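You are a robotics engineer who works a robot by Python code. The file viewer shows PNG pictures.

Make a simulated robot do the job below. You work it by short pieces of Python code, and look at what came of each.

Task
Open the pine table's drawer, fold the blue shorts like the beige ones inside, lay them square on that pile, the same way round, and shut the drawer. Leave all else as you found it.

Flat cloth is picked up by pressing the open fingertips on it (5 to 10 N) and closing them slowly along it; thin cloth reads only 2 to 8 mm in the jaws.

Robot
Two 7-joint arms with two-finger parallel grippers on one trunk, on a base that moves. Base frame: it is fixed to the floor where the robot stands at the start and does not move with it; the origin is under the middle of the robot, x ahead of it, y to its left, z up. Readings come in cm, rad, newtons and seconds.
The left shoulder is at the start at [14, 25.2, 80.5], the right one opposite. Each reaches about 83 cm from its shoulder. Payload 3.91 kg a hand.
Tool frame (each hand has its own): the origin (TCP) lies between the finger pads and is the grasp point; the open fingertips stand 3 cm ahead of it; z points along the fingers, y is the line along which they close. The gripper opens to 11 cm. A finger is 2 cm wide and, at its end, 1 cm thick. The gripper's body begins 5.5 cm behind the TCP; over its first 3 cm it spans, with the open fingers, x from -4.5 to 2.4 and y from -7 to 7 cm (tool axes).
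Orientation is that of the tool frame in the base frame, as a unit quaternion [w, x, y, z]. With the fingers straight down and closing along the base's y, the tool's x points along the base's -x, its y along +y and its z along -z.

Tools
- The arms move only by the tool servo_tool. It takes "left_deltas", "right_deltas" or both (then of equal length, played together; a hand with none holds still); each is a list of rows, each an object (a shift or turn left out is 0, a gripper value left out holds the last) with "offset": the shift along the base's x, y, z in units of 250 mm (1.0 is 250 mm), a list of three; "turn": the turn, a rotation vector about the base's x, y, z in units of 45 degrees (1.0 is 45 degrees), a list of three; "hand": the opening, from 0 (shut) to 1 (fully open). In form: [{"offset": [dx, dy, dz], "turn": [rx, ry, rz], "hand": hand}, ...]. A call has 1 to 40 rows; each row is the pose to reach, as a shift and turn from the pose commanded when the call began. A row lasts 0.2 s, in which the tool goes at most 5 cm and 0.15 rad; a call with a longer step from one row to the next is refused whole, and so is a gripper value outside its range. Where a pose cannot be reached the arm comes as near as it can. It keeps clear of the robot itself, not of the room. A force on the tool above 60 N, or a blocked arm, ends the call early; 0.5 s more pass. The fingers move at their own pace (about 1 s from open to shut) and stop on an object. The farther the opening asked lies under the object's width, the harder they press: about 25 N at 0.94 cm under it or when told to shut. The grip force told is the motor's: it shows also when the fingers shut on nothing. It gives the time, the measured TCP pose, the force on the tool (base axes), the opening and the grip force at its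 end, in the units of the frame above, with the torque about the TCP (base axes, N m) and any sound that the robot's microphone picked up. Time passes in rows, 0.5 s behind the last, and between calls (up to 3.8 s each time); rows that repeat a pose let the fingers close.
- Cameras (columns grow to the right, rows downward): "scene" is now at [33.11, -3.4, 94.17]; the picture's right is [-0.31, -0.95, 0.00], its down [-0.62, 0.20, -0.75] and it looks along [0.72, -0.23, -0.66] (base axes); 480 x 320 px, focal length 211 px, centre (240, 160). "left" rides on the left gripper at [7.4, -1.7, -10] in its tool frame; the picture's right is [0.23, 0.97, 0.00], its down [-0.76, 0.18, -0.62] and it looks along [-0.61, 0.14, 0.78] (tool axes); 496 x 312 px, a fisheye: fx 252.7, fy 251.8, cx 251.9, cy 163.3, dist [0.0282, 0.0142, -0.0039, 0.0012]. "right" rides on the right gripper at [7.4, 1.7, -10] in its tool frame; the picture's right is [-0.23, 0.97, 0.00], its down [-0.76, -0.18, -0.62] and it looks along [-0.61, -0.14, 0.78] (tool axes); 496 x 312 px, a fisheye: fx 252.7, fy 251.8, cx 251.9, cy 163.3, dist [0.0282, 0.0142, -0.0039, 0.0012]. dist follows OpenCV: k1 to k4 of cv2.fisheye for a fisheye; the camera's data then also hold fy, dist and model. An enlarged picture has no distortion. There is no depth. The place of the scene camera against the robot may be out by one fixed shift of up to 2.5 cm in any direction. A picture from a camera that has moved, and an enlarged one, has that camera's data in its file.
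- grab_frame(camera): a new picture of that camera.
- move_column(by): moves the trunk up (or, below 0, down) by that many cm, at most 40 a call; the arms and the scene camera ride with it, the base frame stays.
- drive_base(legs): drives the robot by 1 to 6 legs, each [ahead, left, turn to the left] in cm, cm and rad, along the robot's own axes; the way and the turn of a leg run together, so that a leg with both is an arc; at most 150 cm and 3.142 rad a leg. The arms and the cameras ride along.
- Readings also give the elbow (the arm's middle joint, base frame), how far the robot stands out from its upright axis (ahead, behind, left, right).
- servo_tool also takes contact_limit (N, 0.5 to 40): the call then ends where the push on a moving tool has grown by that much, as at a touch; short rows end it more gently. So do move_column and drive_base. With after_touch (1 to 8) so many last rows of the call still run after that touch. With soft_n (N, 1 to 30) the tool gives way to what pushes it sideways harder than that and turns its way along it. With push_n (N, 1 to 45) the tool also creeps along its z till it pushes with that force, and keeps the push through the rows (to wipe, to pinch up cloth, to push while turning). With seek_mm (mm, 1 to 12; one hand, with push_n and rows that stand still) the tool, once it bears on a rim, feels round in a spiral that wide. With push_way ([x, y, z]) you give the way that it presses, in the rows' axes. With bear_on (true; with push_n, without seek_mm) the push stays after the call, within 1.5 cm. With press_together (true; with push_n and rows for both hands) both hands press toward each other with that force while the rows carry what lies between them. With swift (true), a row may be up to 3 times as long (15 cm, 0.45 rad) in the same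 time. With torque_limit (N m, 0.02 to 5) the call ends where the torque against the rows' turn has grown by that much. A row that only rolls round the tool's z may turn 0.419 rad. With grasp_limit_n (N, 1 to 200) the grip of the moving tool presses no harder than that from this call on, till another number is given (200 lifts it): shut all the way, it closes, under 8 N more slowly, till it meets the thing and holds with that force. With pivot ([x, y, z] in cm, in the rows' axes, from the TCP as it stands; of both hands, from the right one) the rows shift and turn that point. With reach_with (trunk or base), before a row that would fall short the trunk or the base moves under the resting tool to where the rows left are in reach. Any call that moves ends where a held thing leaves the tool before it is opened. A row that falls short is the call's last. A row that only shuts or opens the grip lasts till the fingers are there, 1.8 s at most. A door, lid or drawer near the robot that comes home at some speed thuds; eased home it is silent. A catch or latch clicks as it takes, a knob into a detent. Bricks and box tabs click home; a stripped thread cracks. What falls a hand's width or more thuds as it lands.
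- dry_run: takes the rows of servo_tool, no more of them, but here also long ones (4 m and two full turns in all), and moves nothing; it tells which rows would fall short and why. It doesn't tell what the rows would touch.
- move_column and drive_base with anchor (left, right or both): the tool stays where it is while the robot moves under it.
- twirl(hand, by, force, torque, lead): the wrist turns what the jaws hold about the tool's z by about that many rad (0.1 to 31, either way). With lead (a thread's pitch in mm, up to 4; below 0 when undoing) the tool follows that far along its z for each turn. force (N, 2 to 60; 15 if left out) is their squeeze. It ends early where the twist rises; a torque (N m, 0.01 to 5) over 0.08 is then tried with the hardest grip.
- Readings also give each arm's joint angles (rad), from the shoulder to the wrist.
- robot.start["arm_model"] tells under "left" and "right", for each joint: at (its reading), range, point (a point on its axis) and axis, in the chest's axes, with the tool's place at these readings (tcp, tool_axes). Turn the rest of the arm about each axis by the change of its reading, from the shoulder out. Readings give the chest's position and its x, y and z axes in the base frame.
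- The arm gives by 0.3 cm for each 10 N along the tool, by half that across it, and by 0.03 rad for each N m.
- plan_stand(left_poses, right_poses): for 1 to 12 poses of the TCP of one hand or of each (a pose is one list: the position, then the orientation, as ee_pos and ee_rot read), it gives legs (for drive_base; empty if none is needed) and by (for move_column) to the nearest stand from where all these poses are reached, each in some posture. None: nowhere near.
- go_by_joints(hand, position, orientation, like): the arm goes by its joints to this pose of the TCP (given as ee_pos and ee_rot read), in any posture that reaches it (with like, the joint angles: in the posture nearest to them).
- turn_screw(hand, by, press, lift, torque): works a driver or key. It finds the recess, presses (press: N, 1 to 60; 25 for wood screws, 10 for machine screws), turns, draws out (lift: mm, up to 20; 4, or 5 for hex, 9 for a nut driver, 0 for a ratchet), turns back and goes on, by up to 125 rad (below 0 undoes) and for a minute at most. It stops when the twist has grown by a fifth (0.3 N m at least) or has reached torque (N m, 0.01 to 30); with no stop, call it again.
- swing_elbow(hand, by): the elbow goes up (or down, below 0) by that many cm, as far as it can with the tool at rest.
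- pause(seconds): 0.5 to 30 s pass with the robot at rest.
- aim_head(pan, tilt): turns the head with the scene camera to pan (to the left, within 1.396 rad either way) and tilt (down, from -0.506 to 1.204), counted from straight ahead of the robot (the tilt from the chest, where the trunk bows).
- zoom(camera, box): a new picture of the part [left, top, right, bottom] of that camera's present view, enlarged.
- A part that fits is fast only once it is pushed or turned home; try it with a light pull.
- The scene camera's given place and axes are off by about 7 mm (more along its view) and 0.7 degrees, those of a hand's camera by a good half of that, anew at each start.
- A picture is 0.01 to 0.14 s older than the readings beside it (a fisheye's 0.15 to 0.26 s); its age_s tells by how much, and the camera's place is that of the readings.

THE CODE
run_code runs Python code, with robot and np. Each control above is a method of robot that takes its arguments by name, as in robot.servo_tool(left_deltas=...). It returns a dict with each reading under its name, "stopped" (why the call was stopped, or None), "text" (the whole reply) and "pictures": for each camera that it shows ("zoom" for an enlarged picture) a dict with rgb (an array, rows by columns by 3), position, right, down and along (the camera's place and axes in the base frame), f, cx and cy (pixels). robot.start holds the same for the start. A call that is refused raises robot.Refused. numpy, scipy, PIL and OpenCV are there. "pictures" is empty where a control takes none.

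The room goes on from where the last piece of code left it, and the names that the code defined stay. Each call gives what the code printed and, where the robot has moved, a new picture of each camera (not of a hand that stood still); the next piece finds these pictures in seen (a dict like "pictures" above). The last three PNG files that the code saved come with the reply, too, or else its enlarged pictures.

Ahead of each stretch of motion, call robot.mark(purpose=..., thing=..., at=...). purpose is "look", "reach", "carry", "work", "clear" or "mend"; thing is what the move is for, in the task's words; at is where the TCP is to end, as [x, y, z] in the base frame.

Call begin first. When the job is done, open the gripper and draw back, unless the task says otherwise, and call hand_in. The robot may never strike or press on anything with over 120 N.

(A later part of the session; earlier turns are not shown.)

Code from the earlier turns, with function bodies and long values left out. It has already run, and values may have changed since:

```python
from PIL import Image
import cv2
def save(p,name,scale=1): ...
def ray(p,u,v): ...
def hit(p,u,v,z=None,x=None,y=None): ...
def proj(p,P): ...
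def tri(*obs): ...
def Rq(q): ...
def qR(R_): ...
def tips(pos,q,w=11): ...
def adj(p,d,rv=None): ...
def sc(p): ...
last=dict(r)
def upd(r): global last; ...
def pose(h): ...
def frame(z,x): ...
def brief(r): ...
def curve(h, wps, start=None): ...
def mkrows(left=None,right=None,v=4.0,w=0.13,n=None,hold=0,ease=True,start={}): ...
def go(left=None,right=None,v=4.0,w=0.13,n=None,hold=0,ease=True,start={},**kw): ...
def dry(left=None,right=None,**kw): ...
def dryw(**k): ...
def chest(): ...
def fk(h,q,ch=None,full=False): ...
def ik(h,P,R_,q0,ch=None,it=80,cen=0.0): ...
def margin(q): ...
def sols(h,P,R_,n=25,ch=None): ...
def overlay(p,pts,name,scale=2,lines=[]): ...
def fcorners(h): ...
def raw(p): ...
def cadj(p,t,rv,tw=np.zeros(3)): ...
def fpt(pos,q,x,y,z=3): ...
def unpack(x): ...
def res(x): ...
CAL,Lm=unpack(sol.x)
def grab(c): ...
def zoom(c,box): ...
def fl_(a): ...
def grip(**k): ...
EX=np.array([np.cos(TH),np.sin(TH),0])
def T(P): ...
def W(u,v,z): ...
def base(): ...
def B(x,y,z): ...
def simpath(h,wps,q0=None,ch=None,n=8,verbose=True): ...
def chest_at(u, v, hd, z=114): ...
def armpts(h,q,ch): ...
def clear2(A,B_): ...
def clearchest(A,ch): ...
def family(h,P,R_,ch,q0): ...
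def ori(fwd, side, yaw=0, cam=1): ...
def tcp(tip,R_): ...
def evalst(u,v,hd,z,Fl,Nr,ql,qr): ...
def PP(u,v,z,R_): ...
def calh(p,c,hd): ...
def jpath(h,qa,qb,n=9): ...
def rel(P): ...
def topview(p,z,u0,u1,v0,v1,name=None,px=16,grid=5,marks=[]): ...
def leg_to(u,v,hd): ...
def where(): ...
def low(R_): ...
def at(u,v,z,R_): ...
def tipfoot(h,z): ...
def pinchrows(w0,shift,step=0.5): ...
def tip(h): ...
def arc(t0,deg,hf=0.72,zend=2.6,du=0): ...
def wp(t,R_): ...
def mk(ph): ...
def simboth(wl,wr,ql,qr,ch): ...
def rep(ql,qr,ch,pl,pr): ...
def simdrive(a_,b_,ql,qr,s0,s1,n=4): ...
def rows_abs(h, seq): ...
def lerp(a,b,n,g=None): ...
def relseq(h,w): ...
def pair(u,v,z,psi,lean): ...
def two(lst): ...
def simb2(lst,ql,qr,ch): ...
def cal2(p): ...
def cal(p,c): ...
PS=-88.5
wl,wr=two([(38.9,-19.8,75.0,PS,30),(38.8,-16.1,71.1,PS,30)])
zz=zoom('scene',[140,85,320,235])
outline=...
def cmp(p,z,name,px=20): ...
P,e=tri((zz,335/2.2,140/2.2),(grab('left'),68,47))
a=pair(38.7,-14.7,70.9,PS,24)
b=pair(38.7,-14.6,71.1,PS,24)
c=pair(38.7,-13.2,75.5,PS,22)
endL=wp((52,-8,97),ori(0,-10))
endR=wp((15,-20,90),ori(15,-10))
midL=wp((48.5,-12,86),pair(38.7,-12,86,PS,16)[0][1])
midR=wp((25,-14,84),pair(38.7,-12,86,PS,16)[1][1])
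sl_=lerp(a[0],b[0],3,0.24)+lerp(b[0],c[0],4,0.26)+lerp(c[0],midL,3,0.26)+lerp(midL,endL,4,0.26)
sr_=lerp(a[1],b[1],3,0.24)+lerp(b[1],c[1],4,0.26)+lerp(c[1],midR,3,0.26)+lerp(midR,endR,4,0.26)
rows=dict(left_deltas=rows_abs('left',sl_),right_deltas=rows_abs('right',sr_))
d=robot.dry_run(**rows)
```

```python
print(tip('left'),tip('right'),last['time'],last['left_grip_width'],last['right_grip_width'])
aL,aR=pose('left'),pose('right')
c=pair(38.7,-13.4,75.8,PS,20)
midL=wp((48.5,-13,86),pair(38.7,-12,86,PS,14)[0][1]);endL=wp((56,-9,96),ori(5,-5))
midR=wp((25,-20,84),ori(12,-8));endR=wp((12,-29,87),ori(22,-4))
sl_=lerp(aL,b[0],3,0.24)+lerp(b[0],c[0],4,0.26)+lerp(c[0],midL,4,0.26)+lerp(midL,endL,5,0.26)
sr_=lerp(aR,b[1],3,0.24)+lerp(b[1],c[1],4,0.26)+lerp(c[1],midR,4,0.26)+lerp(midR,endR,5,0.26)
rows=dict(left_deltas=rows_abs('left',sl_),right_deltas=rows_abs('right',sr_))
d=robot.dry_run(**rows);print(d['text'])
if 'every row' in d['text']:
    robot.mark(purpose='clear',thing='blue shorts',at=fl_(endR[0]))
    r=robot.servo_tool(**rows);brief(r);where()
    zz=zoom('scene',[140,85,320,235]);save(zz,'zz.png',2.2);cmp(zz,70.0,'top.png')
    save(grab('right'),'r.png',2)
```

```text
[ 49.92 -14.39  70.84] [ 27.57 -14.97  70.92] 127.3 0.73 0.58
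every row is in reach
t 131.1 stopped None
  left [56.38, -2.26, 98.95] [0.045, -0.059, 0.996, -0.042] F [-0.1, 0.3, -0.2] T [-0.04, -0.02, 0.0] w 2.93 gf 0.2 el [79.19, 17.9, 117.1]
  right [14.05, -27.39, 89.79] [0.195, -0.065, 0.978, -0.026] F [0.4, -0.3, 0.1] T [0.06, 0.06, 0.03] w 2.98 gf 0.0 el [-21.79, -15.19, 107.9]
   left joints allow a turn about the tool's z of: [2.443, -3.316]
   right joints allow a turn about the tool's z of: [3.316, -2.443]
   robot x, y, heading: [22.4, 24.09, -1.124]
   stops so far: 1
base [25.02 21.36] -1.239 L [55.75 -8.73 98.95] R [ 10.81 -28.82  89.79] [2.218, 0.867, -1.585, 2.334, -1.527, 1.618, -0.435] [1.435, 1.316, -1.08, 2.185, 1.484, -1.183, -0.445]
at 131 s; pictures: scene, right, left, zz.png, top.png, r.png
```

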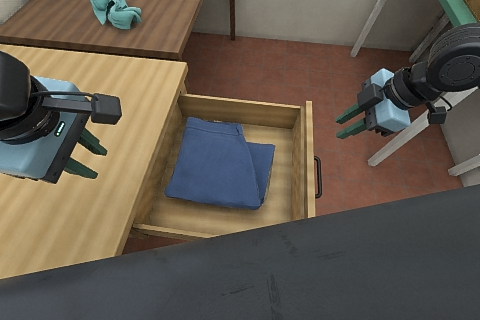

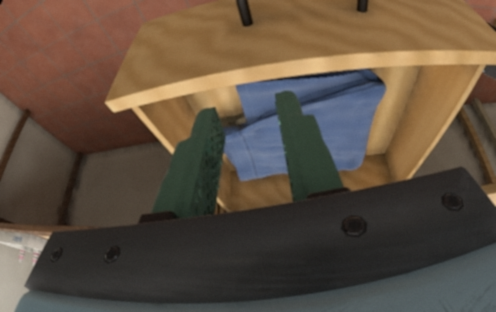

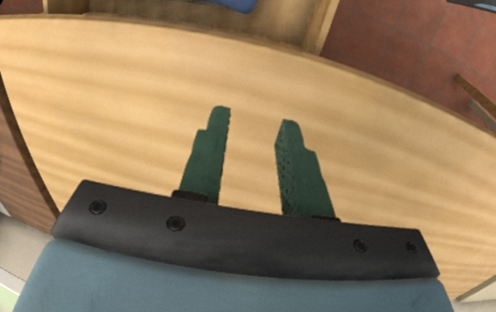

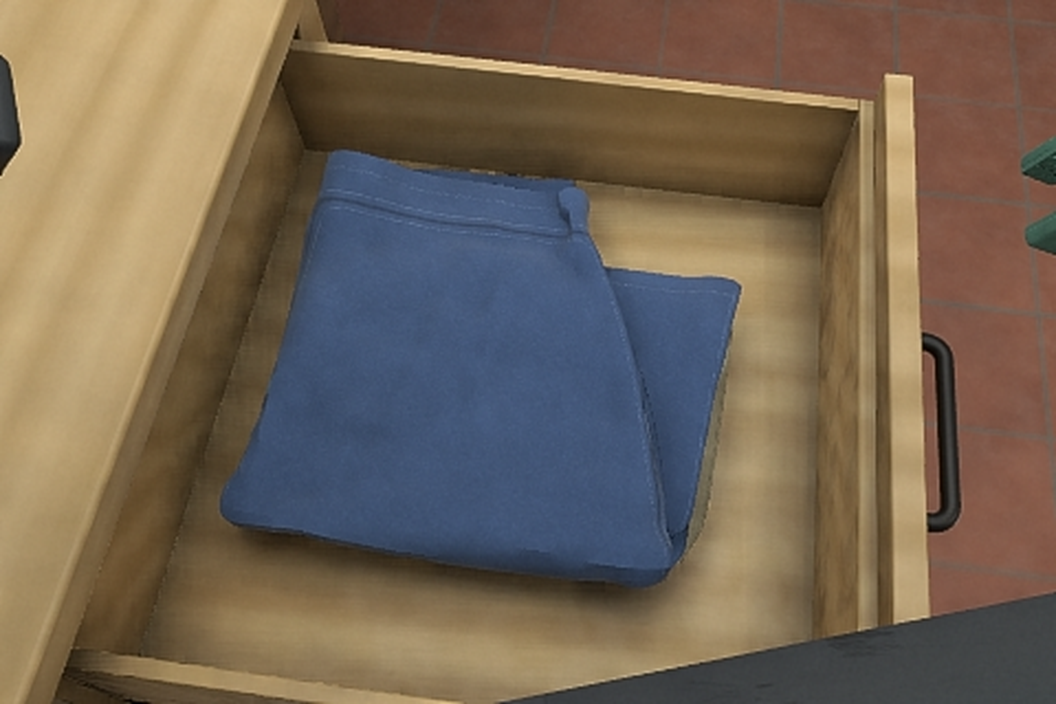

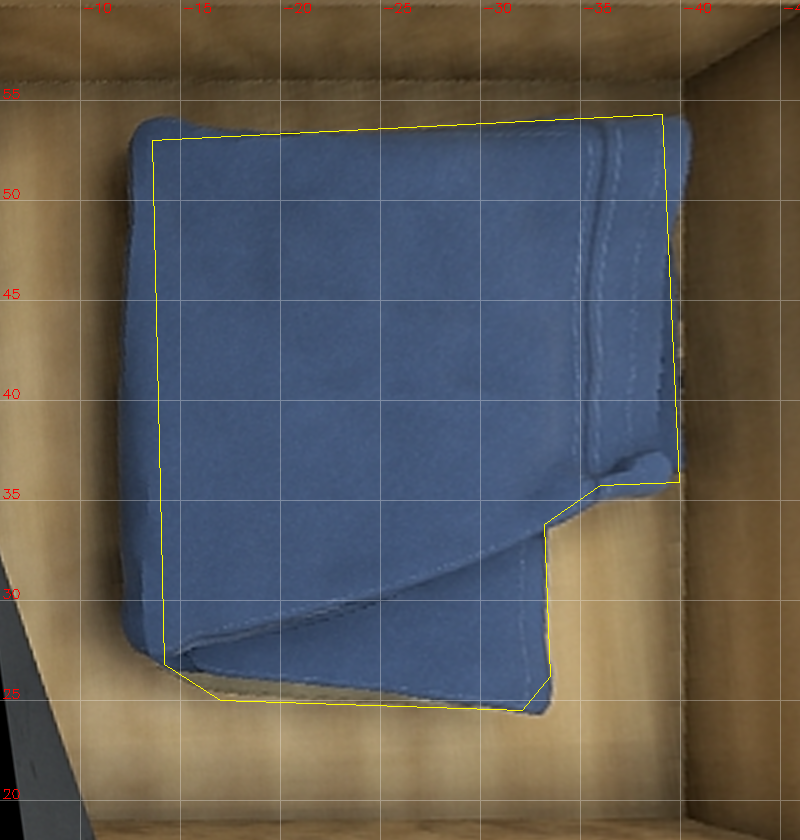

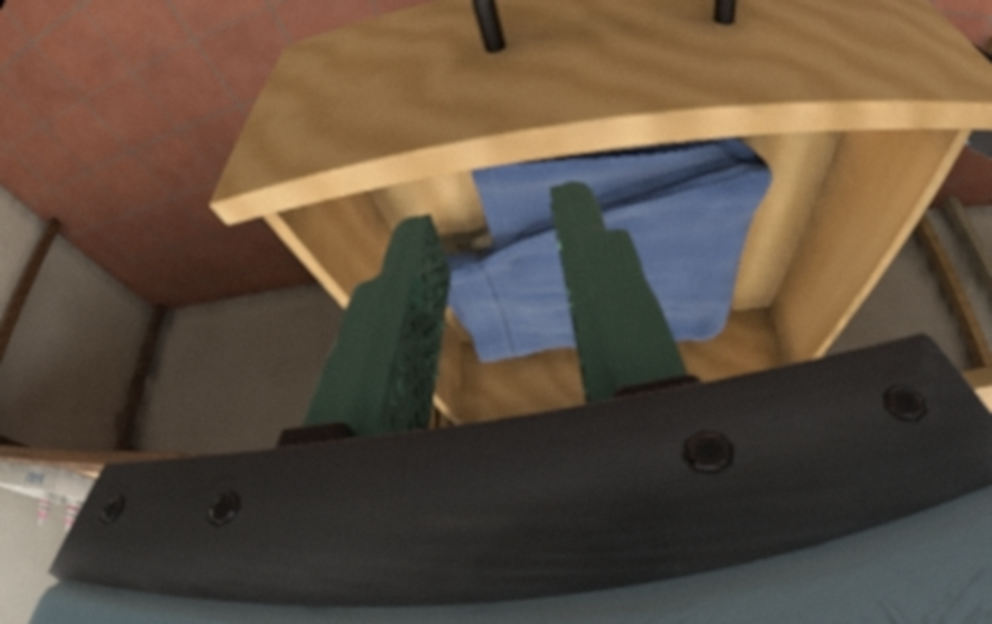

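```python
R13=grab('right')
for nm,a_,b_ in (('fold back corner',(228,505),(360,166)),('waist back',(338,152),(241,180)),('fold front',(668,570),(384,86))):
    P,e=tri((zz,a_[0]/2.2,a_[1]/2.2),(R13,*b_));print(nm,T(P),e)
P,e=tri((zz,913/2.2,75/2.2),(R13,106,103));print('front panel top right outer corner',T(P),e)
P,e=tri((zz,928/2.2,342/2.2),(R13,247,24));print('handle foot',T(P),e)
RPush=ori(45,0)
appr=[wp((8.5,-26,82),ori(36,0))+(0.1,),wp((9.5,-23.3,76.2),RPush)+(0.0,),wp((12.5,-23,75.2),RPush)+(0.0,)]
d=dry(right=appr+[wp((35,-23,75.2),RPush),wp((56,-23,75.2),RPush)])
```

```text
fold back corner [ 52.95 -13.01  71.11] [0.32, 0.32]
waist back [ 53.33 -39.87  70.89] [0.2, 0.2]
fold front [ 27.48 -13.07  71.27] [0.11, 0.11]
front panel top right outer corner [ 15.43 -44.69  78.96] [0.02, 0.02]
handle foot [ 13.56 -28.95  73.95] [0.69, 0.69]
17 rows: every row is in reach
at 131 s; pictures: scene
```

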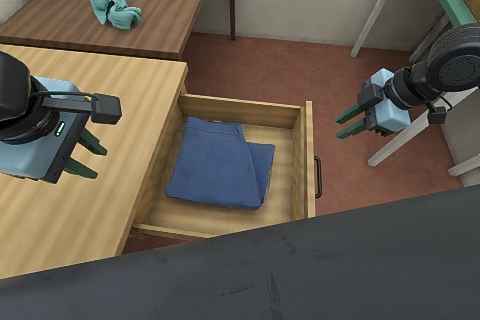

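```python
robot.mark(purpose='reach',thing='drawer',at=fl_(appr[-1][0]))
r=go(right=appr,v=3.0)
us=np.r_[13.0,13.6,14.3,15.2,16.5,np.arange(18.4,49,2.3),50.0,51.0,51.6]
seq=[wp((u,-23,75.2),RPush)+(None,) for u in us]
robot.mark(purpose='work',thing='drawer',at=fl_(wp((54.8,-23,75.2),RPush)[0]))
r=robot.servo_tool(right_deltas=rows_abs('right',seq));brief(r);print(tip('right'))
zz2=zoom('scene',[100,60,280,260]);save(zz2,'zz.png',2)
```

```text
t 133.1 stopped None
  left [56.35, -2.26, 98.94] [0.045, -0.06, 0.996, -0.043] F [0.0, 0.3, -0.2] T [-0.04, 0.0, -0.01] w 2.93 gf 0.0 el [79.19, 17.9, 117.1]
  right [13.01, -21.67, 77.23] [0.383, -0.054, 0.922, 0.024] F [-0.2, -0.3, 0.1] T [0.04, 0.0, 0.04] w 0.0 gf 19.6 el [-24.31, -11.59, 106.29]
   right joints allow a turn about the tool's z of: [4.014, -1.92]
   robot x, y, heading: [22.4, 24.09, -1.124]
   stops so far: 1
t 137.9 stopped None
  left [56.24, -2.23, 98.97] [0.045, -0.06, 0.996, -0.043] F [-0.1, 0.3, -0.2] T [-0.03, -0.02, -0.01] w 2.93 gf 0.0 el [79.21, 17.8, 116.99]
  right [51.27, -17.0, 77.26] [0.376, -0.052, 0.925, 0.023] F [-13.0, 2.8, -0.1] T [0.09, 0.18, 0.15] w 0.0 gf 19.0 el [7.41, -18.8, 92.71]
   right joints allow a turn about the tool's z of: [3.665, -5.76]
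   robot x, y, heading: [22.4, 24.09, -1.124]
   stops so far: 1
[ 51.07 -22.78  75.11]
at 138 s; pictures: scene, right, zz.png
```

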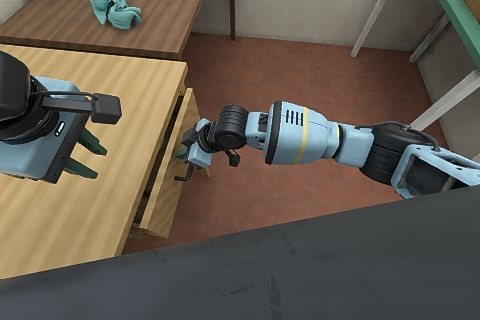

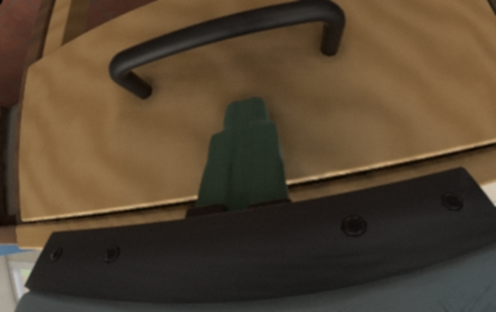

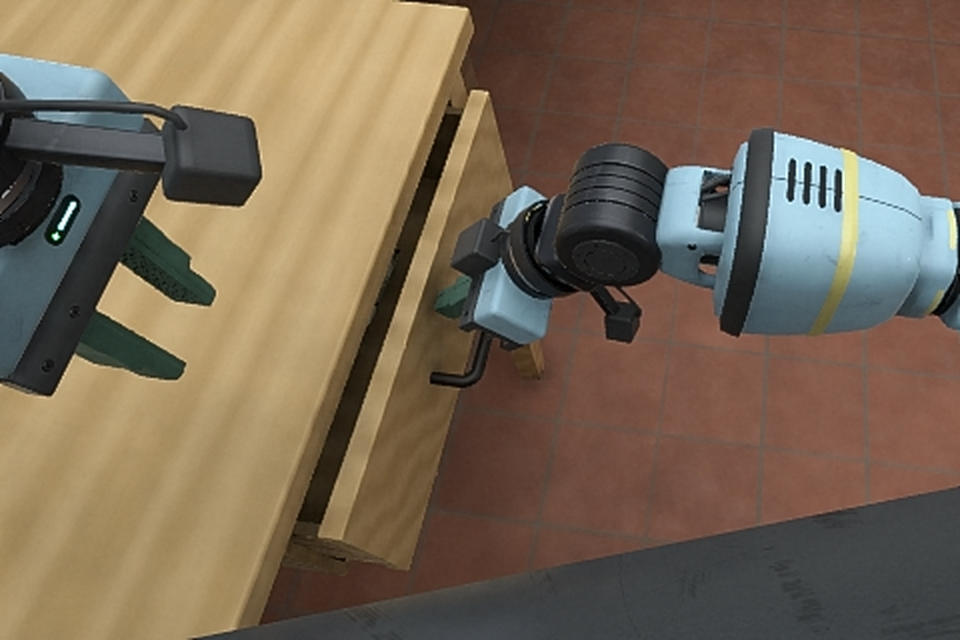

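```python
p0,R0=pose('right')
rows=[{'offset':[float(a) for a in EX*d/25]} for d in np.arange(0.4,5.3,0.4)]
r=robot.servo_tool(right_deltas=rows,contact_limit=10);brief(r);print(tip('right'))
zz2=zoom('scene',[100,60,280,260]);save(zz2,'zz.png',2)
```

```text
t 140.6 stopped stopped in row 11 (right hand): the force on the tool changed by as much as was asked; the commanded pose now lies on the row's line, as far along as the tool got
  left [56.28, -2.22, 98.97] [0.045, -0.06, 0.996, -0.043] F [-0.1, 0.1, -0.2] T [0.0, -0.01, 0.0] w 2.93 gf 0.0 el [79.2, 17.9, 117.0]
  right [54.67, -16.75, 77.38] [0.375, -0.053, 0.925, 0.025] F [-5.9, 0.1, 2.2] T [0.05, 0.0, 0.06] w 0.0 gf 19.8 el [10.8, -18.09, 92.8]
   right joints allow a turn about the tool's z of: [3.316, -5.934]
   robot x, y, heading: [22.43, 24.08, -1.124]
   heard: thud
   stops so far: 1
   stopped in row 11 (right hand): the force on the tool changed by as much as was asked; the commanded pose now lies on the row's line, as far along as the tool got
[ 54.47 -22.9   75.23]
at 141 s; pictures: scene, right, zz.png
```

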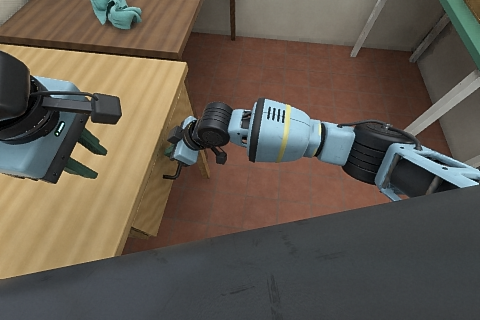

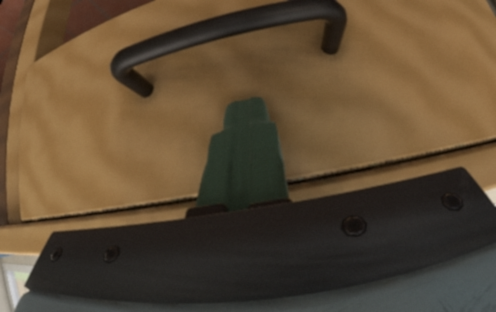

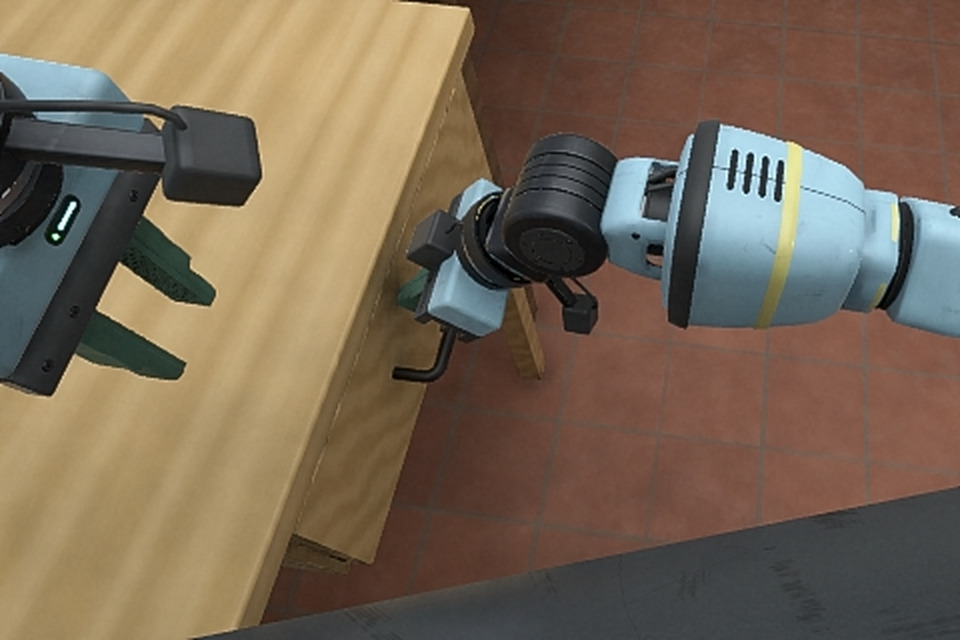

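```python
wr=[wp((49,-23,78),RPush)+(0.3,),wp((33,-27,85),ori(30,0))+(1.0,)]
pl,Rl=pose('left')
wl=[(pl+[0,0,0.5],None,0.5),(pl+[0,0,2],None,1.0)]
d=dry(left=wl,right=wr)
robot.mark(purpose='clear',thing='drawer',at=fl_(wr[-1][0]))
r=go(left=wl,right=wr,v=3.0);where()
zz3=zoom('scene',[100,60,280,260]);Rf=grab('right')
H=[Lm[k] for k in ('fl','cl','cr','fr')]
overlay(zz3,H,'zz.png');overlay(Rf,H,'r.png')
```

```text
8 rows: every row is in reach
t 143.1 stopped None
  left [56.37, -2.17, 101.0] [0.044, -0.06, 0.996, -0.044] F [-0.2, 0.2, 0.0] T [-0.02, -0.02, 0.0] w 10.81 gf 0.1 el [79.09, 17.97, 117.9]
  right [34.49, -23.24, 87.61] [0.264, -0.056, 0.963, 0.011] F [0.1, -0.3, 0.1] T [0.06, 0.02, 0.04] w 11.0 gf 0.0 el [-5.8, -22.7, 100.79]
   left joints allow a turn about the tool's z of: [2.443, -3.491]
   right joints allow a turn about the tool's z of: [3.665, -2.967]
   robot x, y, heading: [22.4, 24.09, -1.124]
   stops so far: 1
base [25.02 21.36] -1.239 L [ 55.75  -8.63 101.  ] R [ 31.59 -27.05  87.61] [2.253, 0.869, -1.548, 2.323, -1.47, 1.646, -0.443] [1.531, 0.74, -1.225, 2.002, 1.25, -1.173, -0.075]
at 143 s; pictures: scene, right, left, zz.png, r.png
```

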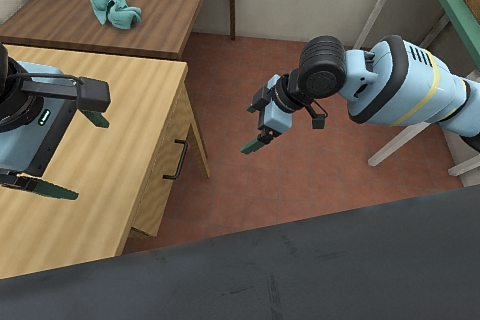

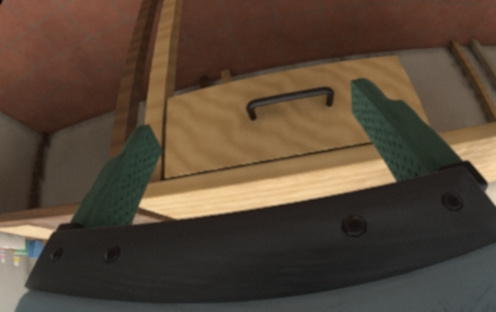

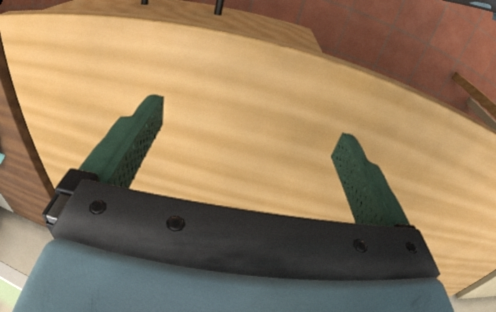

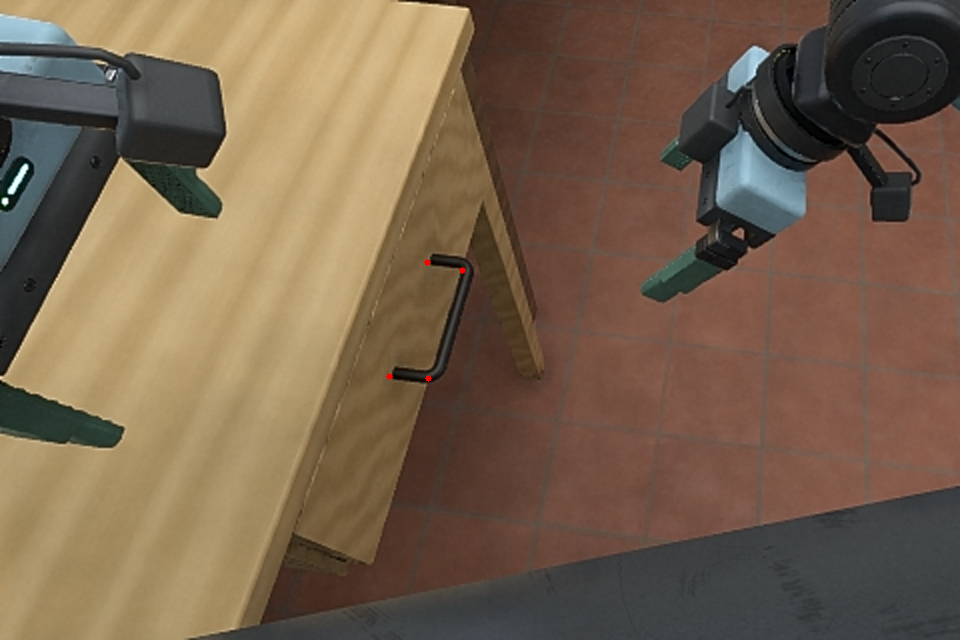

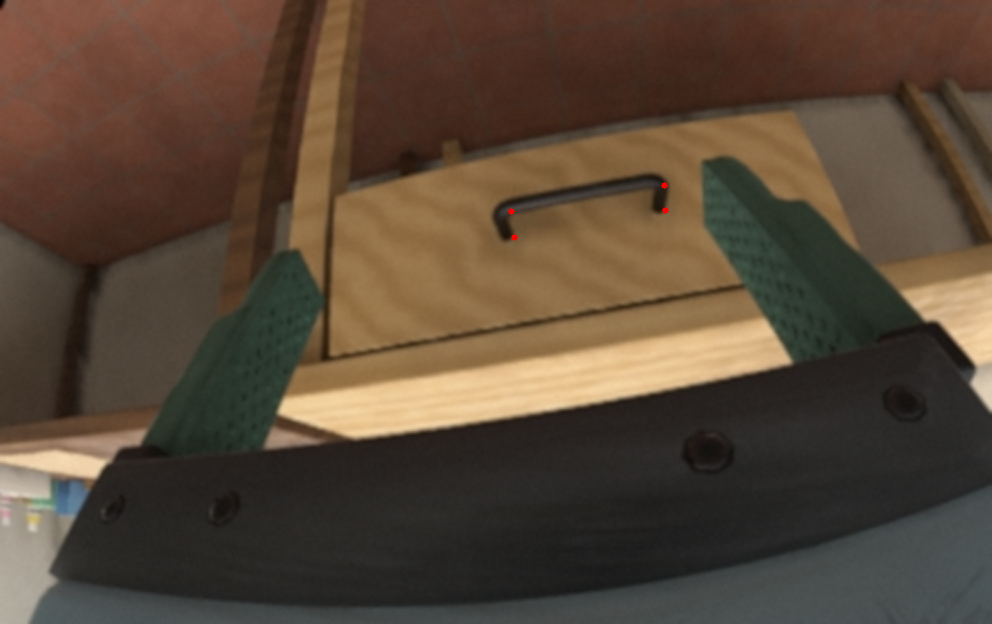

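Request:
hand_in()

```text
Handed in.
```

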